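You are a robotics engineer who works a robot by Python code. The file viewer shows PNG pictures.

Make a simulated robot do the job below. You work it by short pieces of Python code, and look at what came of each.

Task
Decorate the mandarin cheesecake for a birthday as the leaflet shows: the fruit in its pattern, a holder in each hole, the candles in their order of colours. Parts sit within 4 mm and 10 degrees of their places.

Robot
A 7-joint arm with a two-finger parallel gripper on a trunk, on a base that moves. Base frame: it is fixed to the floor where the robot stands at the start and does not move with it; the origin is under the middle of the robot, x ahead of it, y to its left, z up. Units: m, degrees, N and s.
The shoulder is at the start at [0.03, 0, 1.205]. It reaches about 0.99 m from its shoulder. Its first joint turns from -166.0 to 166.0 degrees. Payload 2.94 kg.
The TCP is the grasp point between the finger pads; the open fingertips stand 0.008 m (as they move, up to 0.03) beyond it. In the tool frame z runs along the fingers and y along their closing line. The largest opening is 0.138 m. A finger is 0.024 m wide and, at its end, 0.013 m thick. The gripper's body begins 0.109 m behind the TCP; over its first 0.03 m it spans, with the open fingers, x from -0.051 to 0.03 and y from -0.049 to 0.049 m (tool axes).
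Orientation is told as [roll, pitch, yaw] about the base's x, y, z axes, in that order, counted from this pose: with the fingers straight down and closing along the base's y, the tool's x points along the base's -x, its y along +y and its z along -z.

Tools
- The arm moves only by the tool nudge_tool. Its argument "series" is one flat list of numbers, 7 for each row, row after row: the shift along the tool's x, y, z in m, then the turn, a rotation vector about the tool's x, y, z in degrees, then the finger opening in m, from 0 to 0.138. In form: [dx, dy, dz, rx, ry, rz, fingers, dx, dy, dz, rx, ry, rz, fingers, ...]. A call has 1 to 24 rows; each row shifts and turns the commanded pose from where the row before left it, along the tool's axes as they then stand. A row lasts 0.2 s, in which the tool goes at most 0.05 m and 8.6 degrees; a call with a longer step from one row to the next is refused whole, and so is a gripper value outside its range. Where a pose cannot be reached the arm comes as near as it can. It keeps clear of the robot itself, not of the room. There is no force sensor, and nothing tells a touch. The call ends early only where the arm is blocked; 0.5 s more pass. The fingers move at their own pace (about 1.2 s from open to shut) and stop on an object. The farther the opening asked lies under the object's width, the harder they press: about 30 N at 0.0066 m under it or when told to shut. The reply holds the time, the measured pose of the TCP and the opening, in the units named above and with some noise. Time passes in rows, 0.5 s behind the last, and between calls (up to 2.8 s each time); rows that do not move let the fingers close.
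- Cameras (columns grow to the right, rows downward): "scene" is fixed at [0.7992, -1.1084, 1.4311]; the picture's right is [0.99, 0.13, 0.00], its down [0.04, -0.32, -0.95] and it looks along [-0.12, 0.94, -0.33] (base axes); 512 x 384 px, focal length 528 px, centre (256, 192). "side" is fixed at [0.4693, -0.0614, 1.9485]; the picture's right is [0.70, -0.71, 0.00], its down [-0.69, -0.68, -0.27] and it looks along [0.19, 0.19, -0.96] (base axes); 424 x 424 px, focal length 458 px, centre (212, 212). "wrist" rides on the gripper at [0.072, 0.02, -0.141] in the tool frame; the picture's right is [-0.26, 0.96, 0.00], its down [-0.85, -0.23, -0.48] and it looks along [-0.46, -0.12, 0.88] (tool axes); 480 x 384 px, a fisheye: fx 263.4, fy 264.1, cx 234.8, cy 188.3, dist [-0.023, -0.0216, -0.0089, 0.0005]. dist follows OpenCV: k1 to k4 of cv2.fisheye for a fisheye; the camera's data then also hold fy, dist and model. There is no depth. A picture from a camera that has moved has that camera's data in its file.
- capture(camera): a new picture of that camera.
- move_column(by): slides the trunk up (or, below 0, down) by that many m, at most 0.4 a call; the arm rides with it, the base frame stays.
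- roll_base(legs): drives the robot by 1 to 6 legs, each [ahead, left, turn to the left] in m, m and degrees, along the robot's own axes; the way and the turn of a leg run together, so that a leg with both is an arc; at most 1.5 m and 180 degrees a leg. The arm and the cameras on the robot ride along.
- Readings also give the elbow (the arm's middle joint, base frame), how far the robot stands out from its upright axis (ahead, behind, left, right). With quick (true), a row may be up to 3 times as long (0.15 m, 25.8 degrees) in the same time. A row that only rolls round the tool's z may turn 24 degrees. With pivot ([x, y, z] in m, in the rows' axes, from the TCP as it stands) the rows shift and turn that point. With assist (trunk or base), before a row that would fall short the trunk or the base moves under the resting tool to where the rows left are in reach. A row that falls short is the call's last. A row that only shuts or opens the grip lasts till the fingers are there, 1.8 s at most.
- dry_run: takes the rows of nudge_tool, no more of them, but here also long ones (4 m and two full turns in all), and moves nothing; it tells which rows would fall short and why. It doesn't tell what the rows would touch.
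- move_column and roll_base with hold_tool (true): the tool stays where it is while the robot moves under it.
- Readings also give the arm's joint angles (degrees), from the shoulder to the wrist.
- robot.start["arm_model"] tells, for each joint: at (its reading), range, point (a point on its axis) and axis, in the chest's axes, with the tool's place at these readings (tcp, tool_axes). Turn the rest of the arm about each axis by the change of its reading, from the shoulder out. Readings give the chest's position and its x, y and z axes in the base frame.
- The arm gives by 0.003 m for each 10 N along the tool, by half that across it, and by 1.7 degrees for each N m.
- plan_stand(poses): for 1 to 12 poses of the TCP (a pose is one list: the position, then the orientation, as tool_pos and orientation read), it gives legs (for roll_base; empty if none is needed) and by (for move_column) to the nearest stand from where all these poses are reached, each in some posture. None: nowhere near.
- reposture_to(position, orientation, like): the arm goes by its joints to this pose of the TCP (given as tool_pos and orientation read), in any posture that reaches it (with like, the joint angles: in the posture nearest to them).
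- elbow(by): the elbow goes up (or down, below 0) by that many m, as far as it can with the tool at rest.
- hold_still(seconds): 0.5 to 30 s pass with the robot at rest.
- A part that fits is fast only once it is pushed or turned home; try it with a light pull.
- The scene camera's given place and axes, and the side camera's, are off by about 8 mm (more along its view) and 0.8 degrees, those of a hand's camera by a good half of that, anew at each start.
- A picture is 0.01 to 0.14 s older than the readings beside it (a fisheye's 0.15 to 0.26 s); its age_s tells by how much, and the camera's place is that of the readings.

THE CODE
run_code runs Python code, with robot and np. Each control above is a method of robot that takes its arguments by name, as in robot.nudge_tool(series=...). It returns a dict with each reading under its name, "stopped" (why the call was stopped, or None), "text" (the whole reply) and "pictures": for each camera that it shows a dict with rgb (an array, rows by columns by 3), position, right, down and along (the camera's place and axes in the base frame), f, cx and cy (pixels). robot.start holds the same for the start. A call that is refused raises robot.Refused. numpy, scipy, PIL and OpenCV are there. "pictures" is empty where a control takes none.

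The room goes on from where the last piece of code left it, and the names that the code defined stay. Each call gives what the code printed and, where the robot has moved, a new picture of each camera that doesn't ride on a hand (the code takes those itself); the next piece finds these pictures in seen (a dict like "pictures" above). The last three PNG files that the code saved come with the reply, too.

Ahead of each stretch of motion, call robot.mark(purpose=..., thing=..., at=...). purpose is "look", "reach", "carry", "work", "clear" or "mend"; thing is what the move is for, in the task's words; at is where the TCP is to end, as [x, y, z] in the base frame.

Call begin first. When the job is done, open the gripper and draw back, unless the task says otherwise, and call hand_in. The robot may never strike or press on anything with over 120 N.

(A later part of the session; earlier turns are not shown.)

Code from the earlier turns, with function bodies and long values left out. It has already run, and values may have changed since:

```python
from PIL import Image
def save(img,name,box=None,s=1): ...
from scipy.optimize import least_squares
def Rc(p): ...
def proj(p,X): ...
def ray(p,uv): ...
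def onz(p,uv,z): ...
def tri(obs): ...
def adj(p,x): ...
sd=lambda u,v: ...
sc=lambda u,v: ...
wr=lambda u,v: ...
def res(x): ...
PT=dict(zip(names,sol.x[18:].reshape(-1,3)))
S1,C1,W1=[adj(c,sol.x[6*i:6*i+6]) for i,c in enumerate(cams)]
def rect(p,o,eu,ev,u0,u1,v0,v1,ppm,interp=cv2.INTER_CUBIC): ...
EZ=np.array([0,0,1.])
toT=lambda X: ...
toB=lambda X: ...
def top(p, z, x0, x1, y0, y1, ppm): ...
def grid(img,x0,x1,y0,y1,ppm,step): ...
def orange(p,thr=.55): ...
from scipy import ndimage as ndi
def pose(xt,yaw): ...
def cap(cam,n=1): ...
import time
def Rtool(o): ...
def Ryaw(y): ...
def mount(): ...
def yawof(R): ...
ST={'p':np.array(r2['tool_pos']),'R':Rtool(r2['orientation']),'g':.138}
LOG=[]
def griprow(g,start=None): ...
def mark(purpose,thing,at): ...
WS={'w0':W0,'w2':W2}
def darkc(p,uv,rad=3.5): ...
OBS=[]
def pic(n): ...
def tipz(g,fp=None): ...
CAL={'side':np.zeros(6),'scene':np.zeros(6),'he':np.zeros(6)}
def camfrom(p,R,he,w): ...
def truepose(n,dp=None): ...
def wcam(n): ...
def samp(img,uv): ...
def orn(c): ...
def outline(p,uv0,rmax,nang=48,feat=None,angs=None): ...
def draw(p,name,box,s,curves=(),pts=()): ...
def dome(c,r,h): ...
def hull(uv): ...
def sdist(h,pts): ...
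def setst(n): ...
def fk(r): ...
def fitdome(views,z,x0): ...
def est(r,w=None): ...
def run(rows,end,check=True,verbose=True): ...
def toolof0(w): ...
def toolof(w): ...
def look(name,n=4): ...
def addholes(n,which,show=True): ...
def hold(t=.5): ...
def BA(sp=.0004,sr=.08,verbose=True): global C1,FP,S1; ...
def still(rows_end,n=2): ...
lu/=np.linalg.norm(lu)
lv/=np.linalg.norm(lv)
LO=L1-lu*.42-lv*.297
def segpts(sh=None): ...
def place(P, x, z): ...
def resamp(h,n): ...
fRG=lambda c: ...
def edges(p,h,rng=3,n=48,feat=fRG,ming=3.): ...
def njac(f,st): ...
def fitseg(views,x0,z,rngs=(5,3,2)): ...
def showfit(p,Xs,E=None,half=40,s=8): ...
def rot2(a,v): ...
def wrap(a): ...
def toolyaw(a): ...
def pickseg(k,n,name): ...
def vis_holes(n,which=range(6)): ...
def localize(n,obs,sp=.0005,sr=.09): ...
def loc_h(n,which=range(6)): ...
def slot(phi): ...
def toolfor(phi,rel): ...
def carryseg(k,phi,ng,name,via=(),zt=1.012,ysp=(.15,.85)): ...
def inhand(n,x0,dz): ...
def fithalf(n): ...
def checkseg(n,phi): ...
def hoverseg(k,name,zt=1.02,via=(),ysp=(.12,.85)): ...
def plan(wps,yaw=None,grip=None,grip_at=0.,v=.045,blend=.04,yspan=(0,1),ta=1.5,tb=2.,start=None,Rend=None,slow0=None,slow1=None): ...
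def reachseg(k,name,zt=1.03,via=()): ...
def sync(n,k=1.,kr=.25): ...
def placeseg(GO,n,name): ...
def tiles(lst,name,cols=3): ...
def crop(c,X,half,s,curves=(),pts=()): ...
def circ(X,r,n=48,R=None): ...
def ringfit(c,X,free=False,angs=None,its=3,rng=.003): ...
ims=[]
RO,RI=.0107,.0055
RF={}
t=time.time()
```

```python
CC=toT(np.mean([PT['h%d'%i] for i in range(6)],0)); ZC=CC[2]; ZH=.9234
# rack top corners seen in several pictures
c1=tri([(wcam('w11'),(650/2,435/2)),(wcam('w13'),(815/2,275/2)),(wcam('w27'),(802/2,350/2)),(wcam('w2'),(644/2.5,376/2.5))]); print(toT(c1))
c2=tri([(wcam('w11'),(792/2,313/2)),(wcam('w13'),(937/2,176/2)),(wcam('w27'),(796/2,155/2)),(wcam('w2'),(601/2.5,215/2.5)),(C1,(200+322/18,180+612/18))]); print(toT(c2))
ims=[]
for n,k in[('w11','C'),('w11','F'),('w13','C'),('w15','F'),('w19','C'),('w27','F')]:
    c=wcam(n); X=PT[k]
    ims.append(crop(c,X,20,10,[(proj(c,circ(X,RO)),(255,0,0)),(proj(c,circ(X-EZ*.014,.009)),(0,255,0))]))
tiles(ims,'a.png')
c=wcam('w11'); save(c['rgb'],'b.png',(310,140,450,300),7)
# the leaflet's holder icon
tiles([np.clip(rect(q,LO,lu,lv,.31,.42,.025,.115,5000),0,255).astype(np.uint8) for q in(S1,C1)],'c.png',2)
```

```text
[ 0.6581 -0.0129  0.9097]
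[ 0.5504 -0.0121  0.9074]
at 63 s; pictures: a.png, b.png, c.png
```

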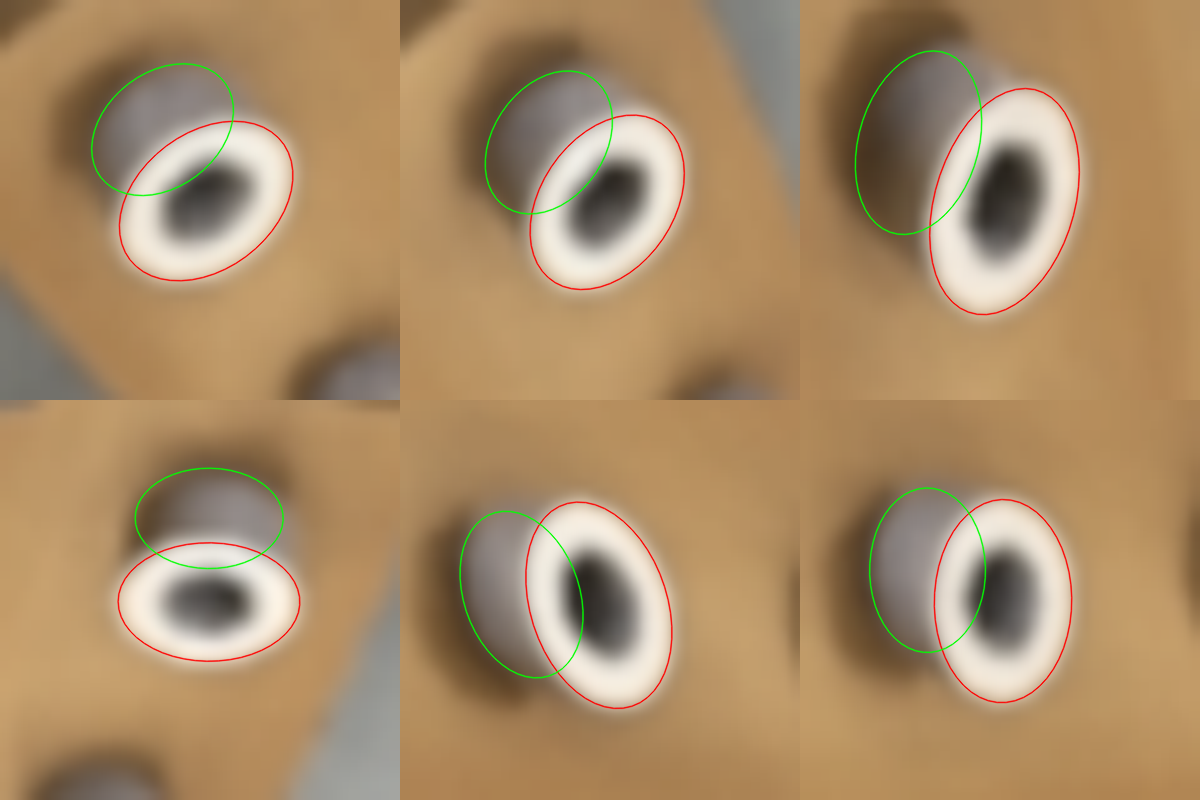

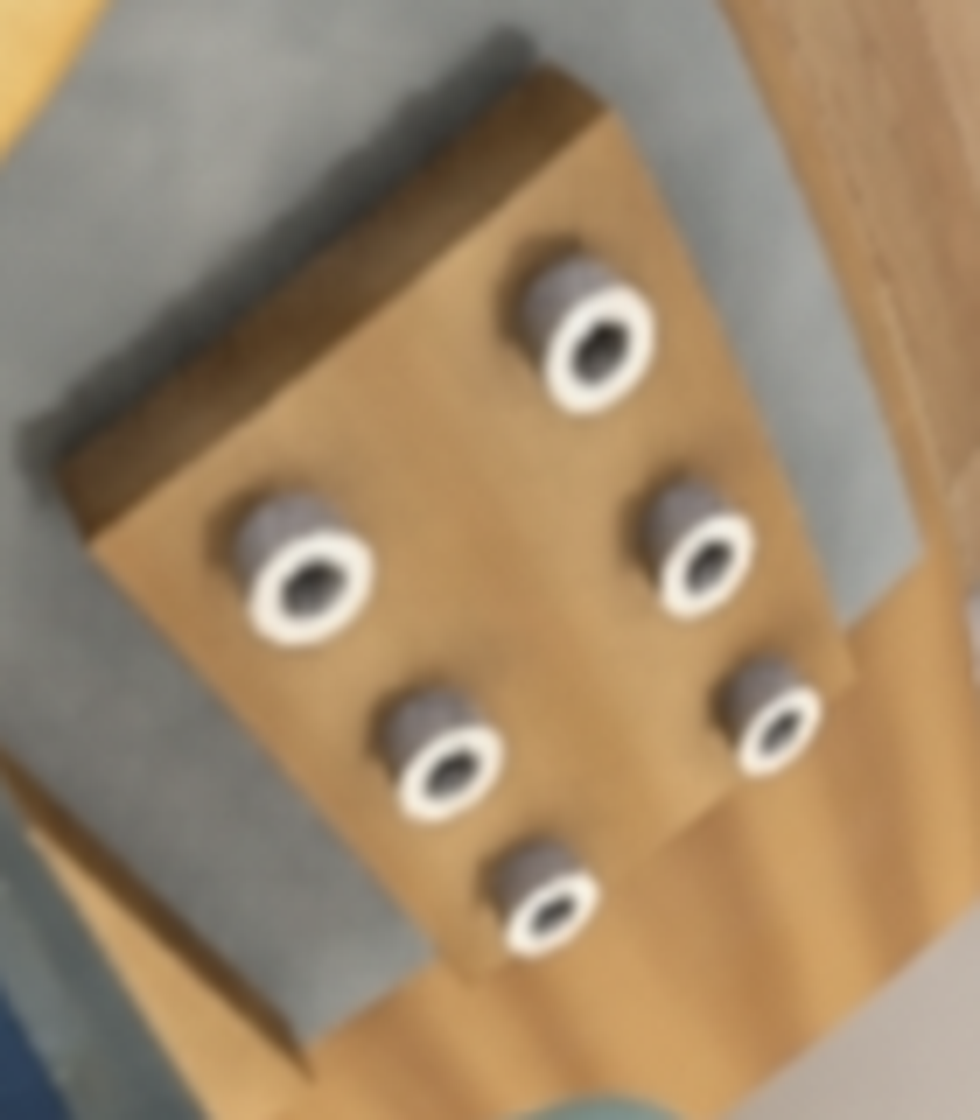

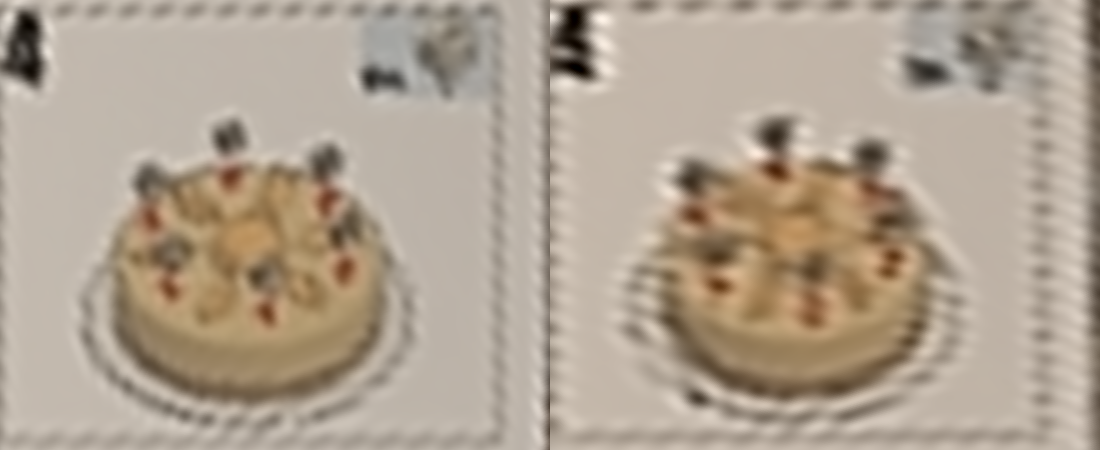

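```python
SEGF={60:checkseg('w19',60),120:checkseg('w19',120),0:checkseg('w23',0),300:checkseg('w24',300),180:checkseg('w31',180),240:checkseg('w32',240)}
def clearance(i,yaw,g):
    h=toT(PT['h%d'%i])[:2]; best=1
    for x in SEGF.values():
        q=toT(place(segpts(),x,ZC))[:,:2]; l=np.array([rot2(-yaw,v) for v in (q-h)[::2]])
        dx=np.maximum(abs(l[:,0])-.012,0); dy=np.maximum(np.maximum(abs(l[:,1])-(g/2+.013),g/2-abs(l[:,1])),0); best=min(best,np.hypot(dx,dy).min())
    return best
YH={0:-60,1:60,2:0,3:-60,4:60,5:0}
for i in range(6): print(i,[(d,round(clearance(i,YH[i]+d,.027)*1e3,1)) for d in(-6,-3,0,3,6,9)])
```

```text
slot 60 off radial,tangential mm [-0.4 -0.5] deg -0.3 rms 0.63
slot 120 off radial,tangential mm [ 1.1 -0.1] deg 0.0 rms 0.57
slot 0 off radial,tangential mm [-0.2  0.4] deg 0.6 rms 0.53
slot 300 off radial,tangential mm [-0.7  1.1] deg 0.3 rms 0.48
slot 180 off radial,tangential mm [1.2 0.4] deg 1.0 rms 0.27
slot 240 off radial,tangential mm [0.6 0.5] deg -0.1 rms 0.64
0 [(-6, np.float64(1.0)), (-3, np.float64(1.8)), (0, np.float64(2.5)), (3, np.float64(3.3)), (6, np.float64(2.6)), (9, np.float64(1.4))]
1 [(-6, np.float64(1.7)), (-3, np.float64(2.4)), (0, np.float64(3.2)), (3, np.float64(2.8)), (6, np.float64(1.9)), (9, np.float64(0.5))]
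2 [(-6, np.float64(2.4)), (-3, np.float64(3.2)), (0, np.float64(3.9)), (3, np.float64(4.0)), (6, np.float64(2.6)), (9, np.float64(1.7))]
3 [(-6, np.float64(2.0)), (-3, np.float64(2.6)), (0, np.float64(3.3)), (3, np.float64(4.2)), (6, np.float64(3.1)), (9, np.float64(2.0))]
4 [(-6, np.float64(1.3)), (-3, np.float64(2.0)), (0, np.float64(2.8)), (3, np.float64(3.6)), (6, np.float64(3.5)), (9, np.float64(2.4))]
5 [(-6, np.float64(1.2)), (-3, np.float64(2.0)), (0, np.float64(2.6)), (3, np.float64(3.5)), (6, np.float64(3.3)), (9, np.float64(2.0))]
at 63 s; pictures: none, as the robot has not moved
```

```python
YH={0:-57,1:61,2:2,3:-57,4:64,5:4}
LEFT=list('ABCDEF')
def loc_all(n,holes=(),rings=None):
    c=wcam(n); obs=[('h%d'%i,q,.3) for i,q in vis_holes(n,holes)]
    for k in (LEFT if rings is None else rings):
        uv=proj(c,PT[k])[0]
        if not(16<uv[0]<464 and 16<uv[1]<318): continue
        q=ringfit(c,PT[k],True)
        if q and q[3]<.4 and q[4]>=76 and abs(q[1]-RO)<.0007 and abs(q[2]-RI)<.0009: obs.append((k,proj(c,q[0])[0],.3))
    localize(n,obs)
GH=.010   # fingertips this far below the rim
ZGH=ZH-GH+tipz(.021)
def hoverholder(k,yaw,name,zt=1.03,grip=None):
    x=toT(PT[k]); p0=toT(ST['p']); mark('reach','a candle holder',[x[0],x[1],ZGH])
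    run(*still(plan([[p0[0],p0[1],zt],[x[0],x[1],zt-.005],[x[0],x[1],ZGH+.018]],yaw=yaw,v=.044,blend=[(.02,.03),(.05,.05)],yspan=(.025,-.01),tb=2,slow1=(.004,.012),grip=grip,grip_at=.25)))
    w=look(name); loc_all(name); p,R=truepose(name); print('to go mm',((np.r_[x[:2],ZGH]-toT(p))*1e3).round(1))
    save(w['rgb'],'a.png',None,2); c=wcam(name)
    Image.fromarray(crop(c,PT[k],45,8,[(proj(c,circ(PT[k],RO)),(255,0,0))])).save('b.png')
hoverholder('F',YH[1],'w33',zt=1.035)
```

```text
t 65.4 rows 13 at [0.5757 0.0099 0.9606] yaw 61.3 err mm [ 1.  -1.1 -0.4] deg [0.   0.07 0.25] w 0.0321 J [-1.7, 32.6, 33.9, 118.4, -29.6, 37.5, -6.7]  
w33 uses ['A', 'B'] dp mm [-0.13  0.37  0.27] rms 0.28
to go mm [ -0.5   1.2 -17.5]
at 65 s; pictures: scene, side, a.png, b.png
```

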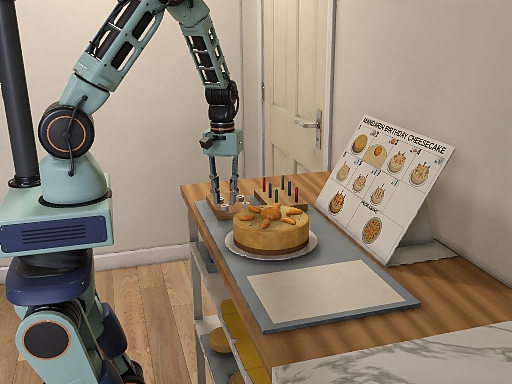

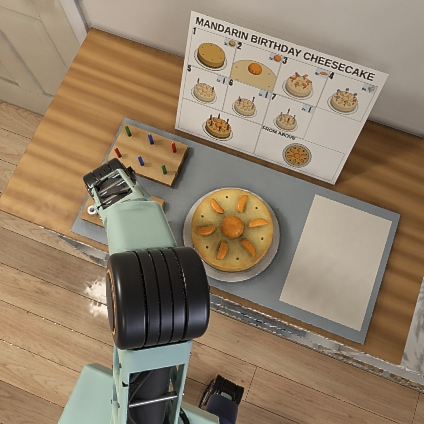

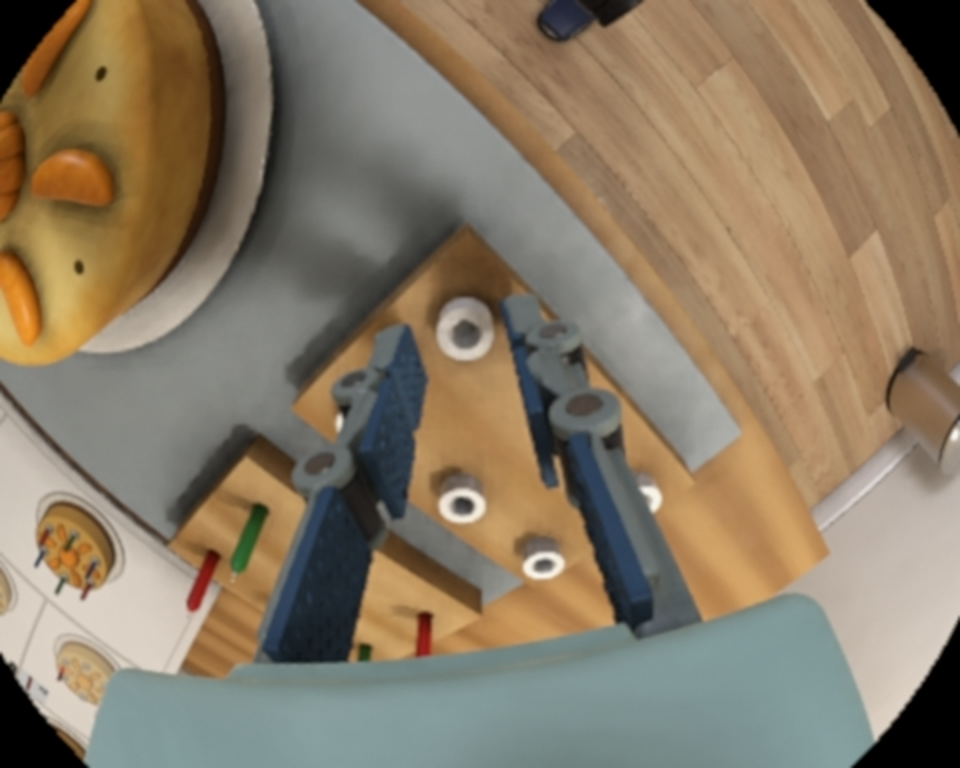

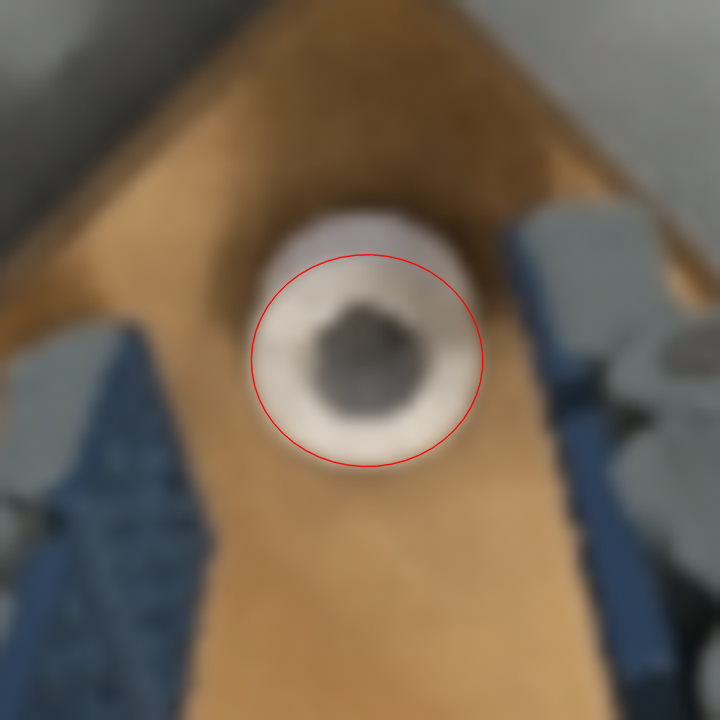

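```python
def gripholder(k,n,name):
    sync(n,.7,.3); x=toT(PT[k]); mark('reach','a candle holder',[x[0],x[1],ZGH])
    run(*plan([[x[0],x[1],ZGH+.01],[x[0],x[1],ZGH]],yaw=yawof(ST['R']),v=.009,blend=.006,ta=1,tb=2))
    run(*griprow(.014)); LEFT.remove(k); w=look(name); loc_all(name); sync(name,.3,.3); return w
w=gripholder('F','w33','w34'); c=wcam('w34'); p,R=truepose('w34'); print(R.T@(PT['F']-p))
Image.fromarray(crop(c,PT['F'],45,8,[(proj(c,circ(PT['F'],RO)),(255,0,0)),(proj(c,circ(PT['F'],RI)),(255,0,0))])).save('b.png')
```

```text
t 66.5 rows 4 at [0.5754 0.0126 0.9412] yaw 61.2 err mm [ 0.7  1.6 -1.7] deg [0.01 0.   0.14] w 0.0321 J [-3.7, 34.8, 31.8, 118.5, -31.5, 35.1, -4.8]  
t 67.7 rows 1 at [0.575  0.0129 0.9416] yaw 60.9 err mm [ 0.3  1.8 -1.4] deg [ 0.03  0.06 -0.14] w 0.0194 J [-3.8, 34.7, 31.8, 118.6, -31.4, 35.1, -4.5]  
w34 uses ['A', 'B'] dp mm [-0.25 -0.08 -0.14] rms 0.32
[ 0.0009 -0.0005  0.0184]
at 68 s; pictures: scene, side, b.png
```

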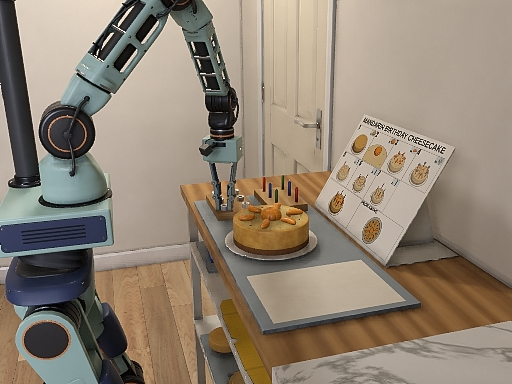

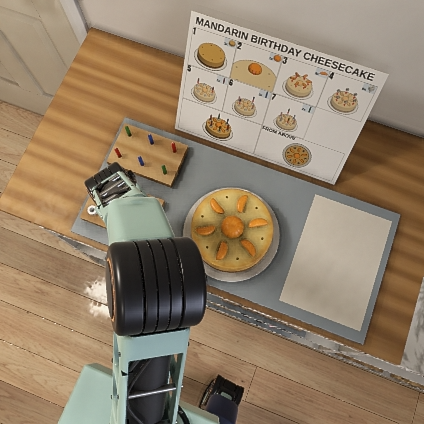

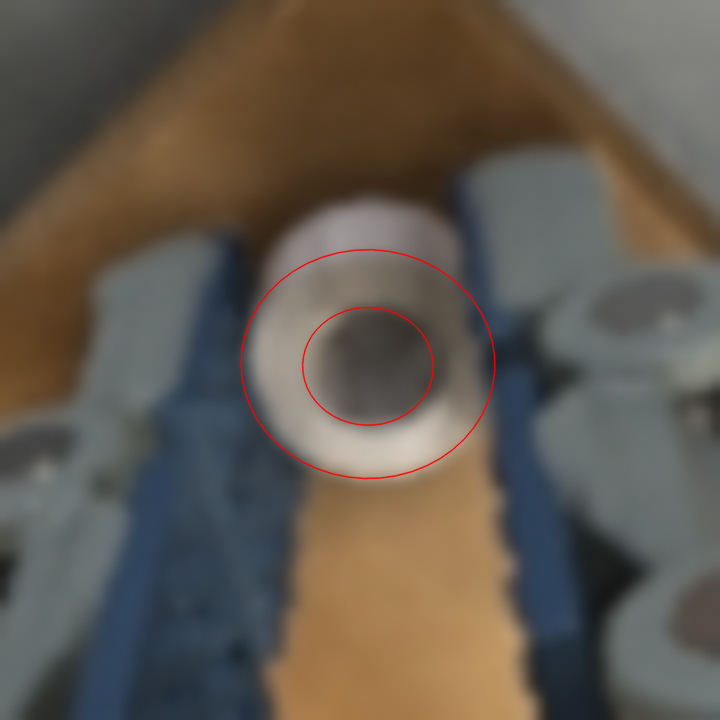

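```python
def carryholder(i,name,zh,off=(0,0),zt=1.045):
    h=toT(PT['h%d'%i]); p0=toT(ST['p']); y=YH[i]; xy=h[:2]-rot2(y,off)
    mark('carry','a candle holder',[h[0],h[1],ZC+.032])
    run(*still(plan([[p0[0],p0[1],zt],[xy[0],xy[1],zt],[xy[0],xy[1],zh]],yaw=y,v=.044,blend=[(.04,.04),(.04,.02)],yspan=(.04,-.02),ta=1,tb=2,slow0=(.012,.012),slow1=(.006,.01))))
    w=look(name); loc_all(name,range(6)); return w
w=carryholder(1,'w35',1.014,off=(-.0009,0))
c=wcam('w35'); p,R=truepose('w35'); Cn=adj(cap('scene',6),CAL['scene'])
save(w['rgb'],'a.png',None,2)
X=p+R@np.array([.0009,0,.0184])
tiles([crop(c,X,45,8,[(proj(c,circ(X,.01)),(255,0,0)),(proj(c,circ(PT['h1'],.0022)),(0,255,0))]),crop(Cn,X-EZ*.012,18,20,[(proj(Cn,circ(X,.01)),(255,0,0)),(proj(Cn,circ(X-EZ*.013,.01)),(255,0,0))],[(proj(Cn,X-np.outer([.02,.025,.03,.035],EZ)),(0,255,0))])],'b.png',2)
```

```text
t 70.8 rows 15 at [ 0.7064 -0.2229  1.0128] yaw 61.1 err mm [-0.8  0.1 -1.2] deg [0.11 0.05 0.08] w 0.0135 J [27.5, 35.8, 33.5, 100.6, -24.4, 51.1, -45.4]  
w35 uses ['h2', 'h3', 'h4', 'h5'] dp mm [ 0.18  0.21 -0.69] rms 0.47
at 71 s; pictures: scene, side, a.png, b.png
```

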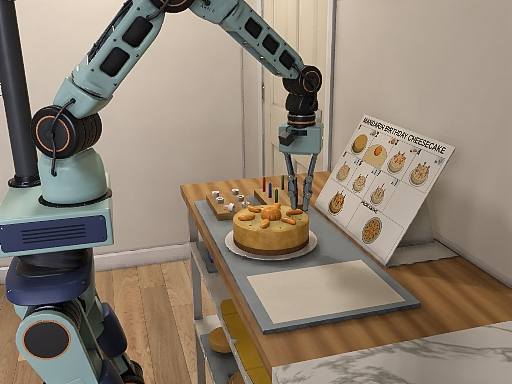

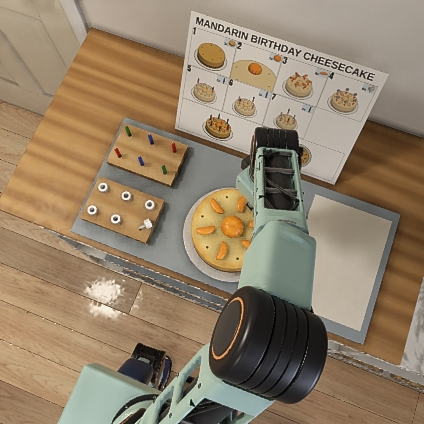

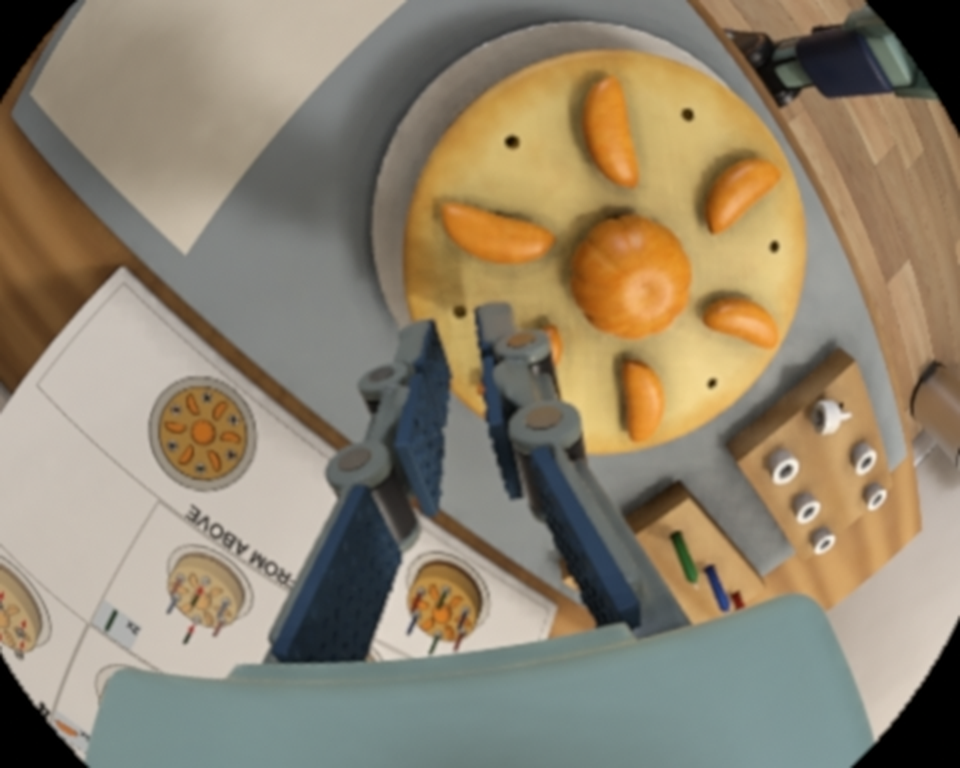

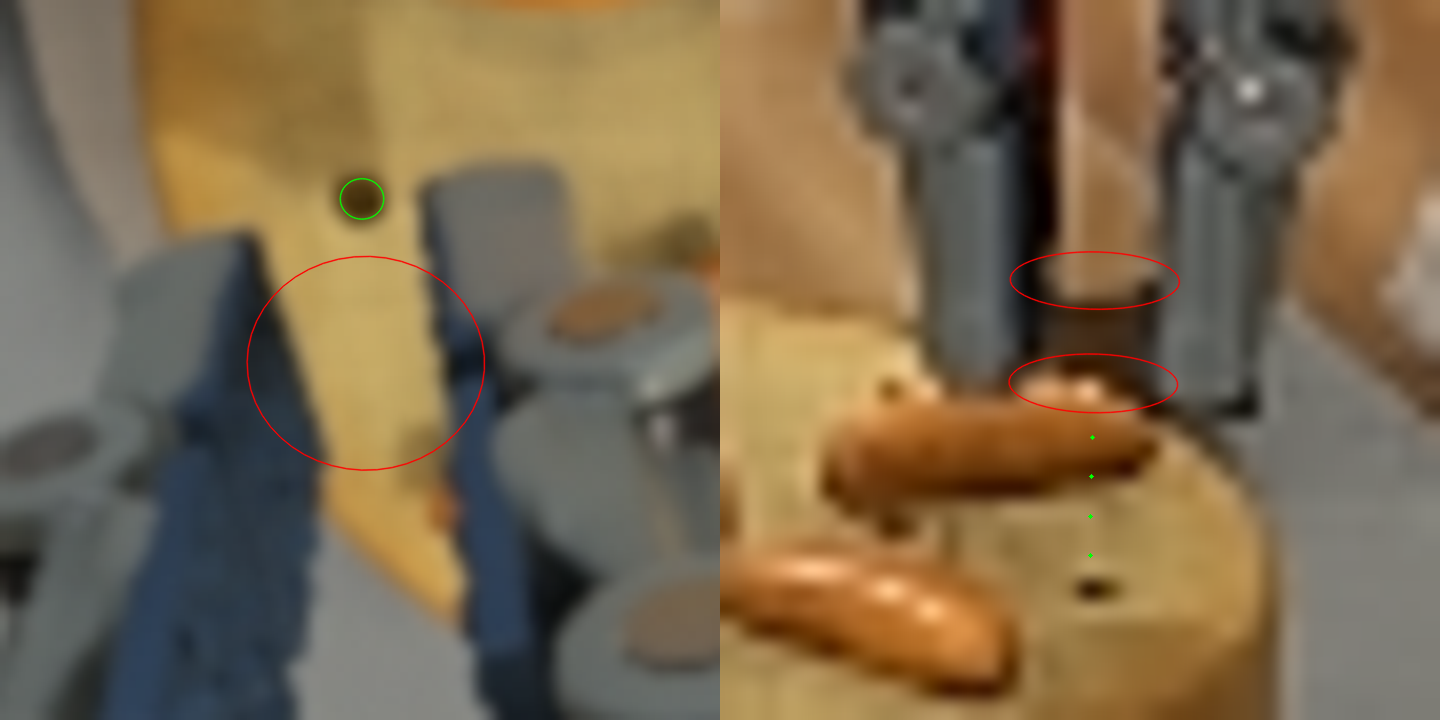

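```python
Sn=adj(cap('side',6),CAL['side']); w=cap('wrist',8); WS['w35']['rgb']=w['rgb']; c=wcam('w35')
X=PT['F']-EZ*.005
tiles([crop(c,X,22,14),crop(Sn,X,14,22),crop(Cn,X,14,22)],'a.png',3)
for k in 'ABCDE':
    q=ringfit(c,PT[k],True); print(k,(toT(q[0]-PT[k])*1e3).round(1),q[1:])
bx=(.54,.68,-.03,.11,5000)
tiles([grid(top(Sn,.919,*bx),*bx,.02),grid(top(c,.919,*bx),*bx,.02)],'b.png',2)
save(WS['w34']['rgb'],'c.png',(150,110,330,320),5)
print(LOG[-1]['text'])
```

```text
A [-0.5  0.4  0. ] (np.float64(0.011540082101156758), np.float64(0.004397263355576737), np.float64(0.951507592275033), 80)
B [-0.1  0.1  0. ] (np.float64(0.011081484792534823), np.float64(0.004614479388497666), np.float64(0.6861942403045502), 80)
C [0.  0.2 0. ] (np.float64(0.010749108598203475), np.float64(0.005112341276247603), np.float64(0.48280404905705904), 80)
D [-0.  -0.4  0. ] (np.float64(0.011505765226267877), np.float64(0.003971702364860563), np.float64(0.8991903871251534), 80)
E [-0.1 -0.3  0. ] (np.float64(0.011224363955487668), np.float64(0.004672393571362146), np.float64(0.6635900105888687), 80)
time_s: 70.8
tool_pos: [0.736, 0.0794, 1.0131]
orientation: [0.1, -0.1, 84.7]
gripper_width: 0.0135
joint angles: [27.5, 35.8, 33.5, 100.6, -24.4, 51.1, -45.4]
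elbow: [0.5017, -0.0947, 1.48]
joints allow a turn about the tool's z of: [280.0, -150.0]
trunk travel left (down, up): [-0.425, 0.029]
robot x, y, heading: [0.2423, -0.1059, 22.8]
stands out: [0.585, 0.283, 0.283, 0.283]
chest position: [0.241, -0.1064, 1.2049]
chest axes: [[0.9223, 0.3865, 0.0002], [-0.3865, 0.9223, 0.0], [-0.0001, -0.0001, 1.0]]
at 71 s; pictures: a.png, b.png, c.png
```

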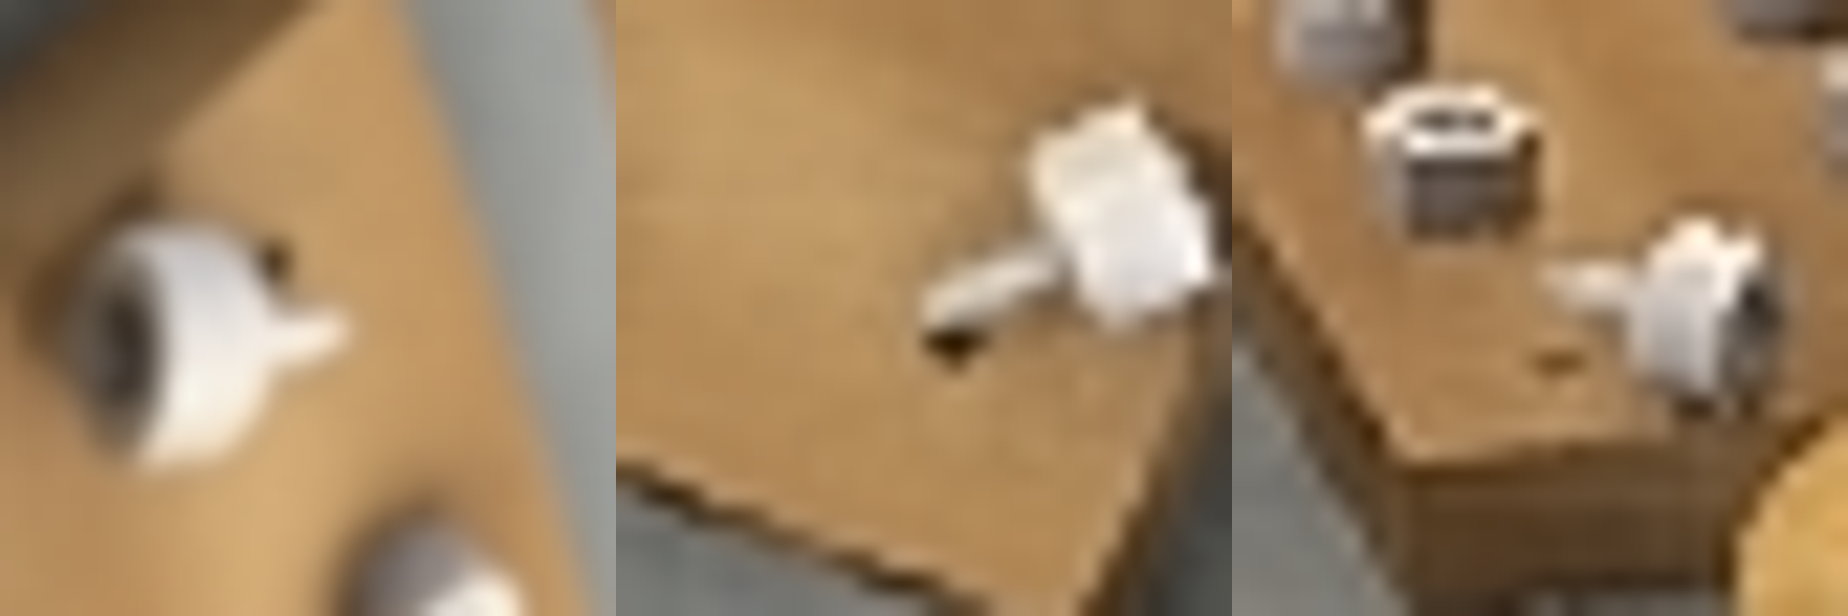

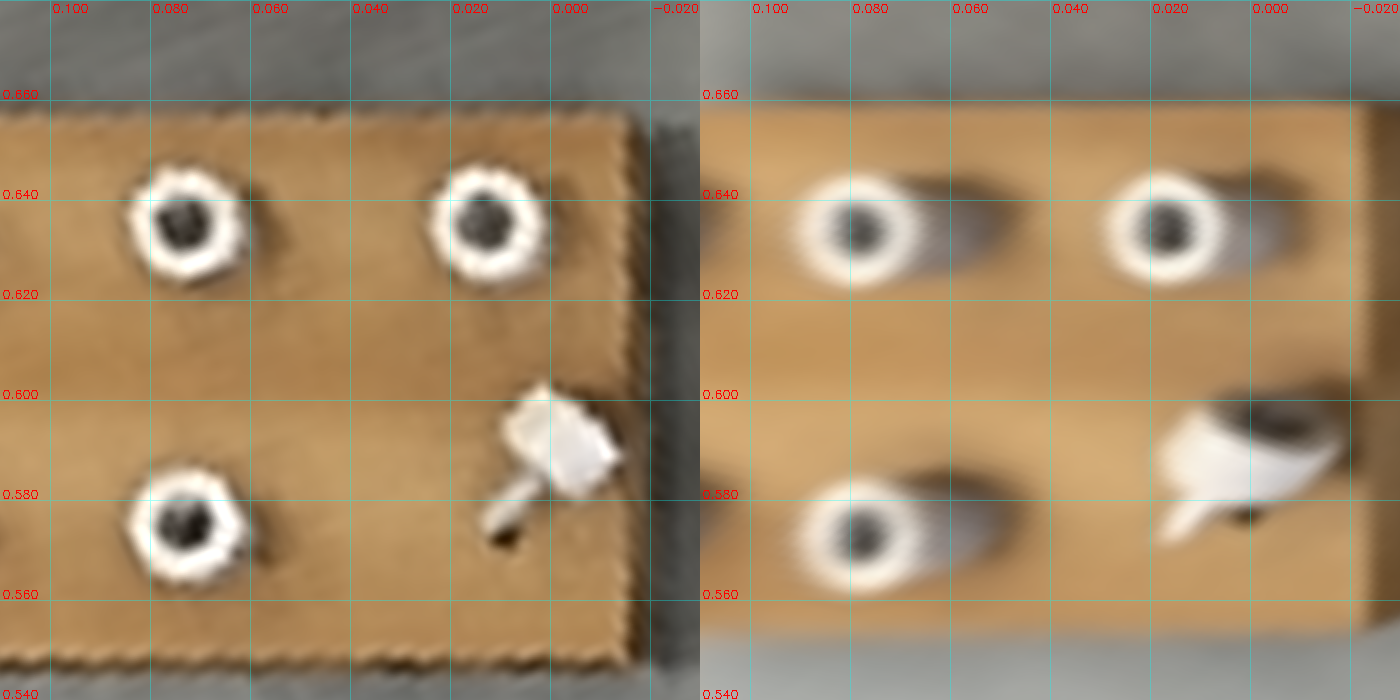

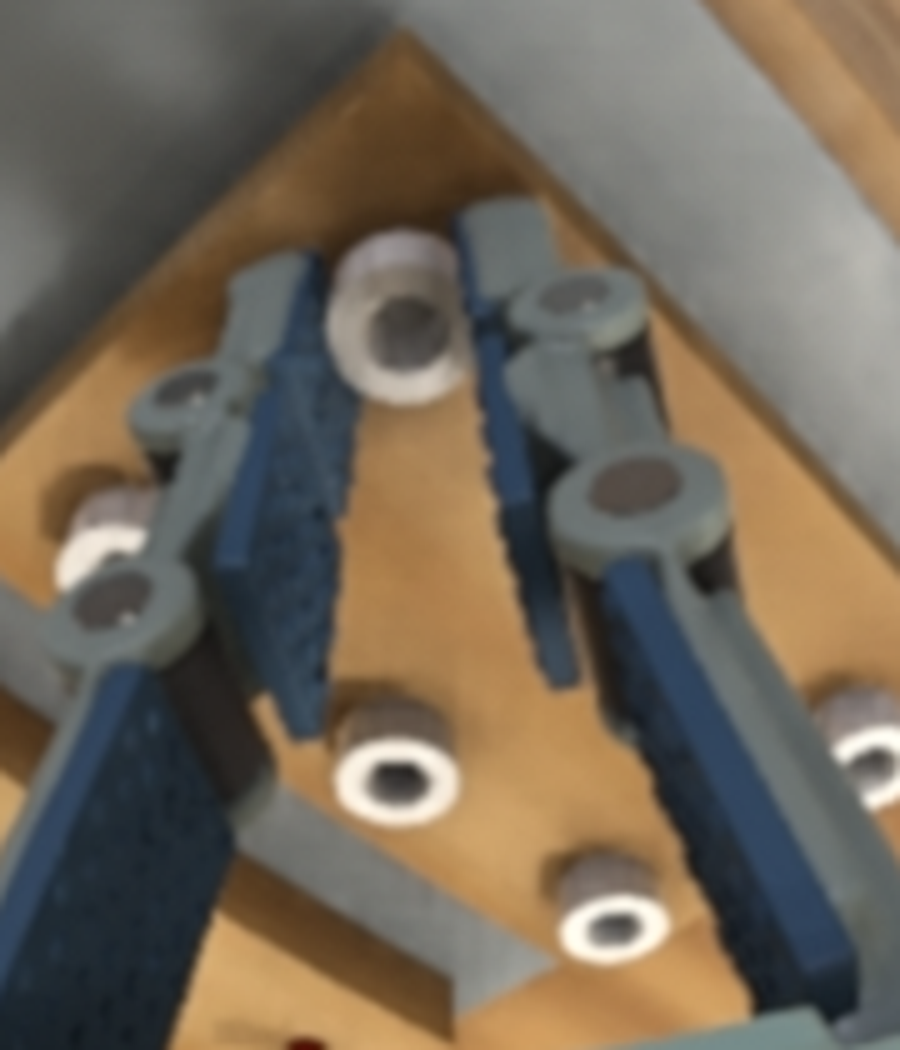

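```python
sync('w35',.5,.3)
x=toT(PT['C']); p0=toT(ST['p']); mark('reach','a candle holder',[x[0],x[1],ZGH])
run(*still(plan([[p0[0],p0[1]+.03,1.035],[x[0],x[1],1.03],[x[0],x[1],ZGH+.018]],yaw=YH[1],v=.044,blend=[(.02,.03),(.05,.05)],tb=2,slow1=(.004,.012),grip=.031)))
w=look('w36',8); loc_all('w36'); p,R=truepose('w36'); print('to go mm',((np.r_[x[:2],ZGH]-toT(p))*1e3).round(1))
save(w['rgb'],'a.png',None,2); c=wcam('w36')
tiles([crop(c,PT['C'],40,9,[(proj(c,circ(PT['C'],.0102)),(255,0,0)),(proj(c,circ(PT['C']-EZ*.014,.0095)),(0,255,0))]),crop(c,toB([.586,.003,.919]),36,10)],'b.png',2)
```

```text
t 73.3 rows 12 at [0.6349 0.0101 0.9609] yaw 61.0 err mm [ 0.4 -1.1 -0. ] deg [0.13 0.06 0.02] w 0.0309 J [-1.1, 38.1, 32.4, 107.7, -29.0, 42.6, -12.1]  
w36 uses ['D', 'E'] dp mm [-0.73 -0.43 -0.25] rms 0.28
to go mm [  0.7   1.7 -17.5]
at 73 s; pictures: scene, side, a.png, b.png
```

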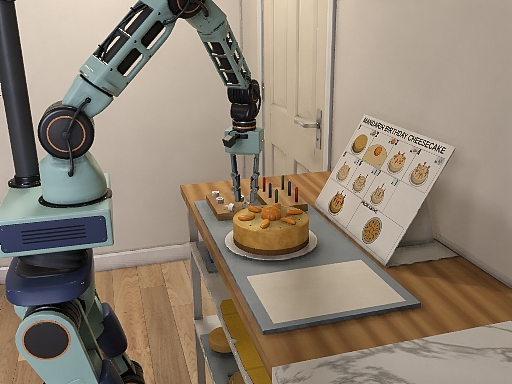

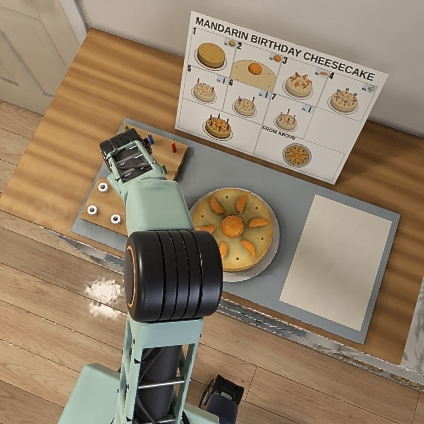

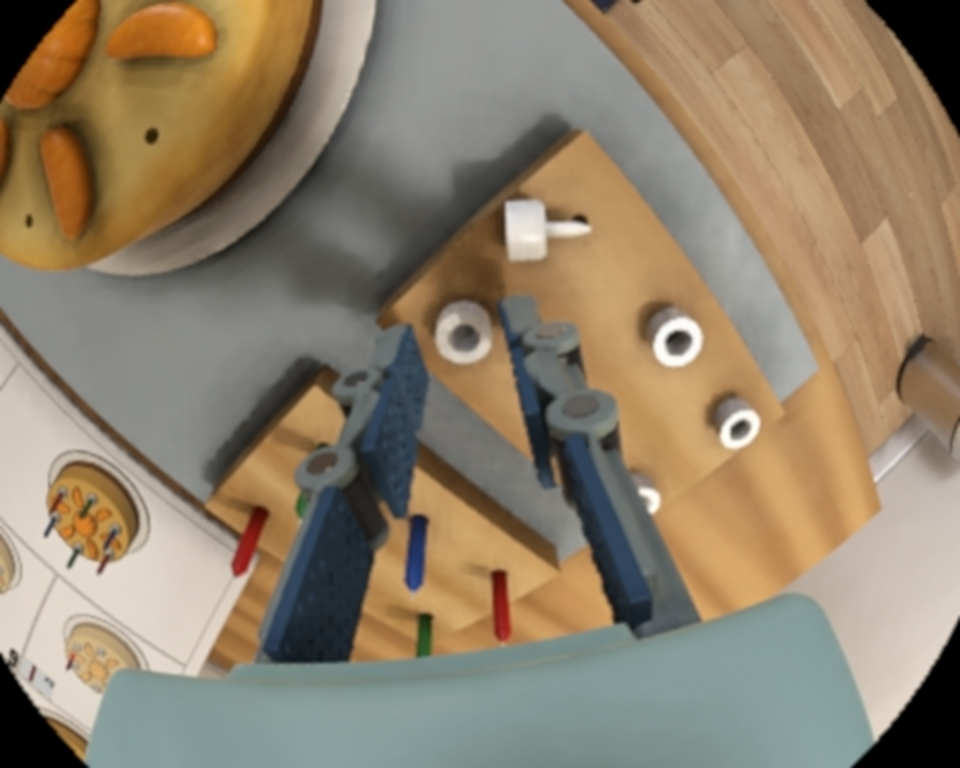

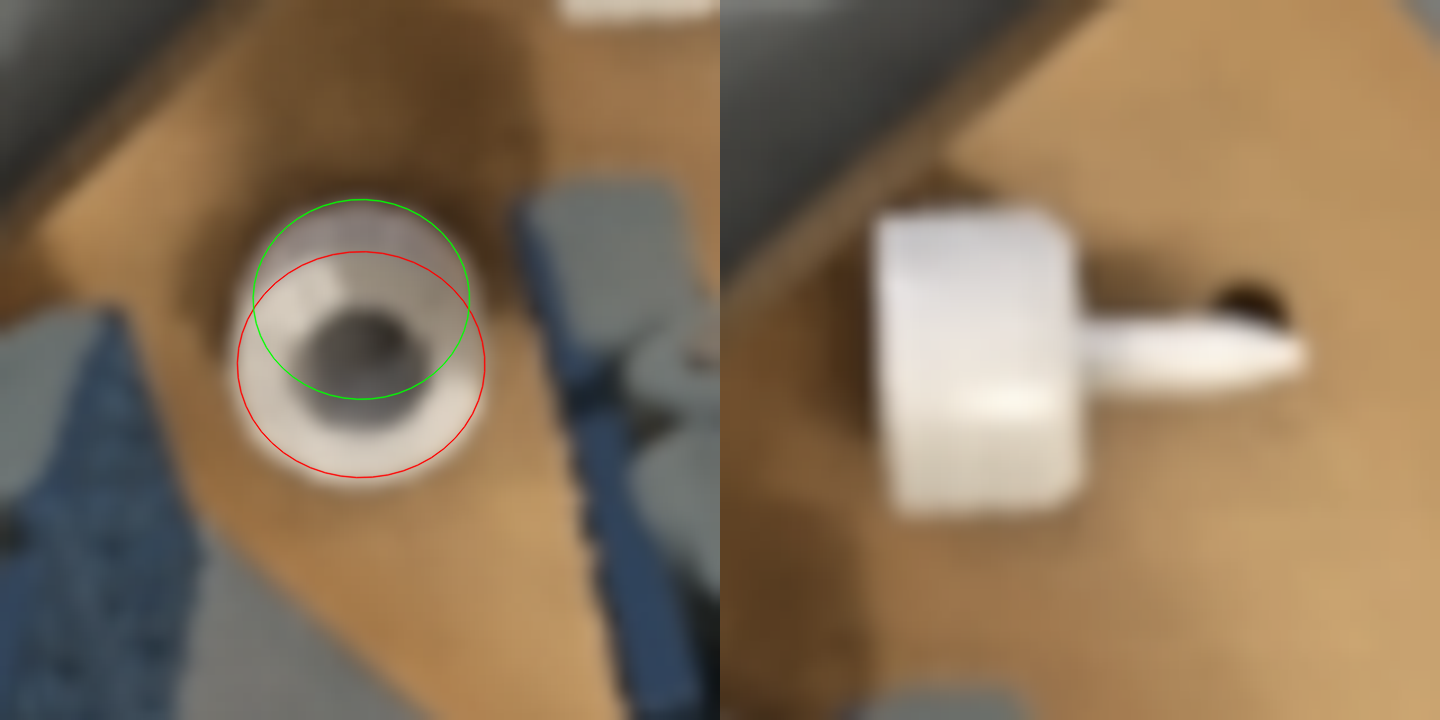

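```python
RO,RI=.0106,.0055
def ringtool(n,zt,xy0=(0,0),show=None):
    # ring centre in tool axes, given the rim's tool z; uses the mouth's edge and the rim's far outer edge
    c=wcam(n); p,R=truepose(n); x=np.array(xy0,float)
    for it in range(3):
        po=[];pi_=[]
        for a in np.radians(np.arange(0,360,7.5)):
            d=np.array([np.cos(a),np.sin(a),0]); rr=np.arange(.002,.0135,.00005); Pl=np.r_[x,zt]+rr[:,None]*d
            b=samp(c['rgb'],proj(c,p+Pl@R.T)); b=np.log(b.min(1)+8); g=ndi.gaussian_filter1d(b,6,order=1,mode='nearest'); r_=.002 if it==0 else .001
            i=np.argmax(np.where(abs(rr-RI)<r_,g,0))
            if g[i]>.004: pi_.append(Pl[i,:2])
            if d[0]<-.3 and d[1]<.45:
                i=np.argmin(np.where(abs(rr-RO)<r_,g,0))
                if g[i]<-.004: po.append(Pl[i,:2])
        po=np.array(po).reshape(-1,2);pi_=np.array(pi_)
        f=lambda y:np.r_[np.linalg.norm(po-y[:2],axis=1)-y[2],np.linalg.norm(pi_-y[:2],axis=1)-y[3],(y[2]-RO)*1,(y[3]-RI)*1]*1e3
        s=least_squares(f,np.r_[x,RO,RI],x_scale=.001,loss='soft_l1',f_scale=.12); x=s.x[:2]
    T=lambda P:proj(c,p+np.c_[P,np.full(len(P),zt)]@R.T); cc=lambda r:T(circ(np.r_[x,0],r)[:,:2])
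    im=crop(c,p+R@np.r_[0,0,zt+.003],30,10,[(cc(s.x[2]),(255,0,0)),(cc(s.x[3]),(255,0,0))],[(T(np.r_[po,pi_]),(0,0,255))])
    print(n,'ring in tool mm',(x*1e3).round(2),'radii',(s.x[2:]*1e3).round(2),'rms %.2f'%np.sqrt(np.mean(s.fun**2)))
    return x,im
p,R=truepose('w36'); x,im0=ringtool('w36',toT(p)[2]-ZH,(R.T@(PT['C']-p))[:2]); tgt=toT(p+R@np.r_[x,toT(p)[2]-ZH]); print(tgt)
sync('w36',.5,.3); ZGH=ZH-.011+tipz(.02)
run(*still(plan([[tgt[0],tgt[1],ZGH+.01],[tgt[0],tgt[1],ZGH+.0005]],yaw=YH[1],v=.008,blend=.006,ta=1,tb=2),1))
w=look('w37'); loc_all('w37'); p,R=truepose('w37'); x,im1=ringtool('w37',toT(p)[2]-ZH); print(toT(p))
tiles([im0,im1],'a.png',2)
```

```text
w36 ring in tool mm [-2.4   0.09] radii [10.66  5.32] rms 0.22
[0.6349 0.0117 0.9234]
t 74.5 rows 5 at [0.6363 0.0133 0.9421] yaw 61.1 err mm [ 1.4  1.7 -0.3] deg [0.13 0.07 0.06] w 0.0309 J [-2.6, 40.3, 30.9, 107.3, -30.3, 40.8, -11.0]  
w37 uses ['D', 'E'] dp mm [-0.8  -0.18 -0.06] rms 0.30
w37 ring in tool mm [ 0.78 -0.35] radii [10.7   5.37] rms 0.36
[0.6348 0.0126 0.9424]
at 75 s; pictures: scene, side, a.png
```

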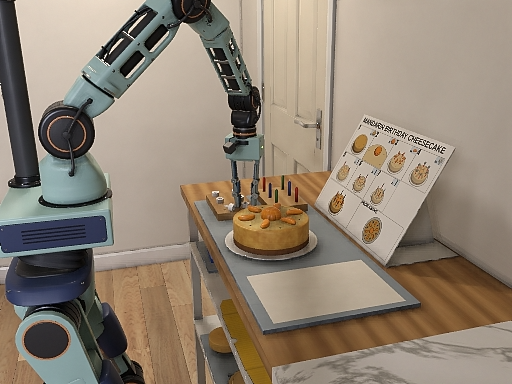

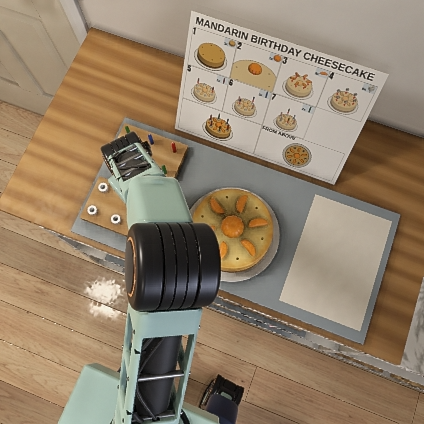

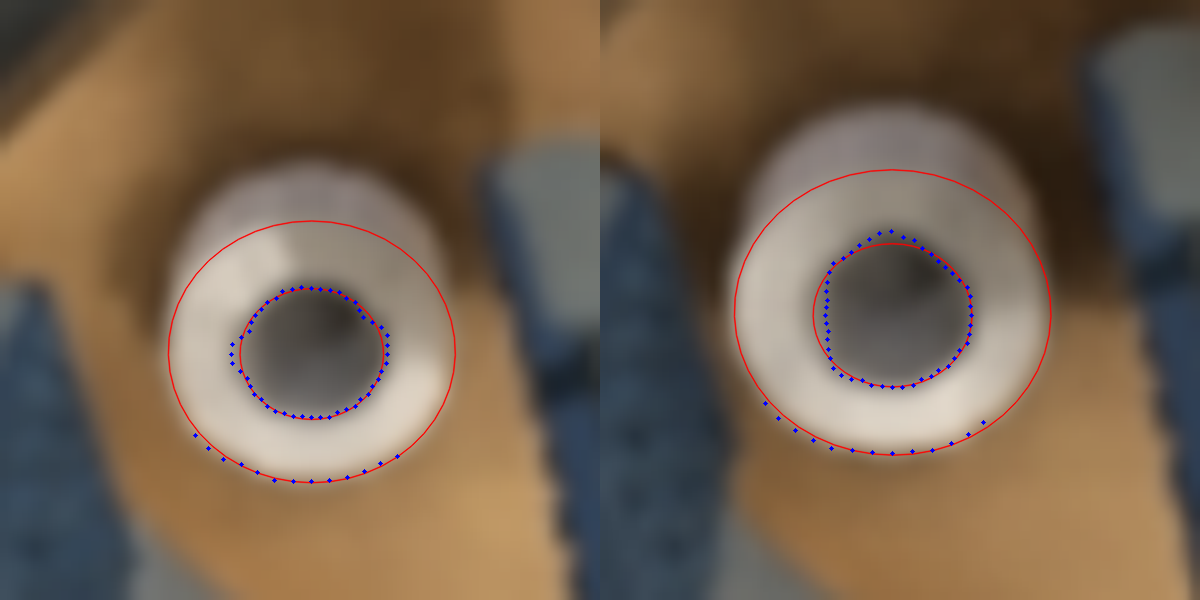

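```python
run(*griprow(.012)); LEFT.remove('C'); w=look('w38'); loc_all('w38'); p,R=truepose('w38'); ZT=toT(p)[2]-ZH; x,im0=ringtool('w38',ZT); print(toT(p))
h=toT(PT['h1']); mark('carry','a candle holder',[h[0],h[1],ZC+.032])
p0=toT(ST['p']); run(*plan([p0+[0,0,.006]],v=.004,ta=1,tb=1))
w=look('w39'); loc_all('w39'); x,im1=ringtool('w39',ZT,x); print(toT(truepose('w39')[0]))
Cn=adj(cap('scene',4),CAL['scene'])
tiles([im0,im1,crop(Cn,PT['C'],20,15)],'a.png',3)
```

```text
t 75.7 rows 1 at [0.635  0.0132 0.9417] yaw 61.0 err mm [ 0.1  1.6 -0.7] deg [0.13 0.07 0.04] w 0.0193 J [-2.6, 40.2, 30.9, 107.5, -30.3, 40.7, -10.9]  
w38 uses ['D', 'E'] dp mm [ 0.15 -0.26 -0.1 ] rms 0.34
w38 ring in tool mm [0.7  0.31] radii [10.66  5.4 ] rms 0.25
[0.6346 0.0127 0.9418]
t 76.6 rows 3 at [0.6358 0.0122 0.9498] yaw 61.1 err mm [0.8 0.5 1.4] deg [0.12 0.08 0.08] w 0.0193 J [-2.2, 39.5, 31.4, 107.3, -29.7, 41.6, -11.5]  
w39 uses ['D', 'E'] dp mm [ 0.02 -0.79 -0.83] rms 0.42
w39 ring in tool mm [0.71 0.32] radii [10.71  5.38] rms 0.28
[0.6355 0.0112 0.9488]
at 77 s; pictures: scene, side, a.png
```

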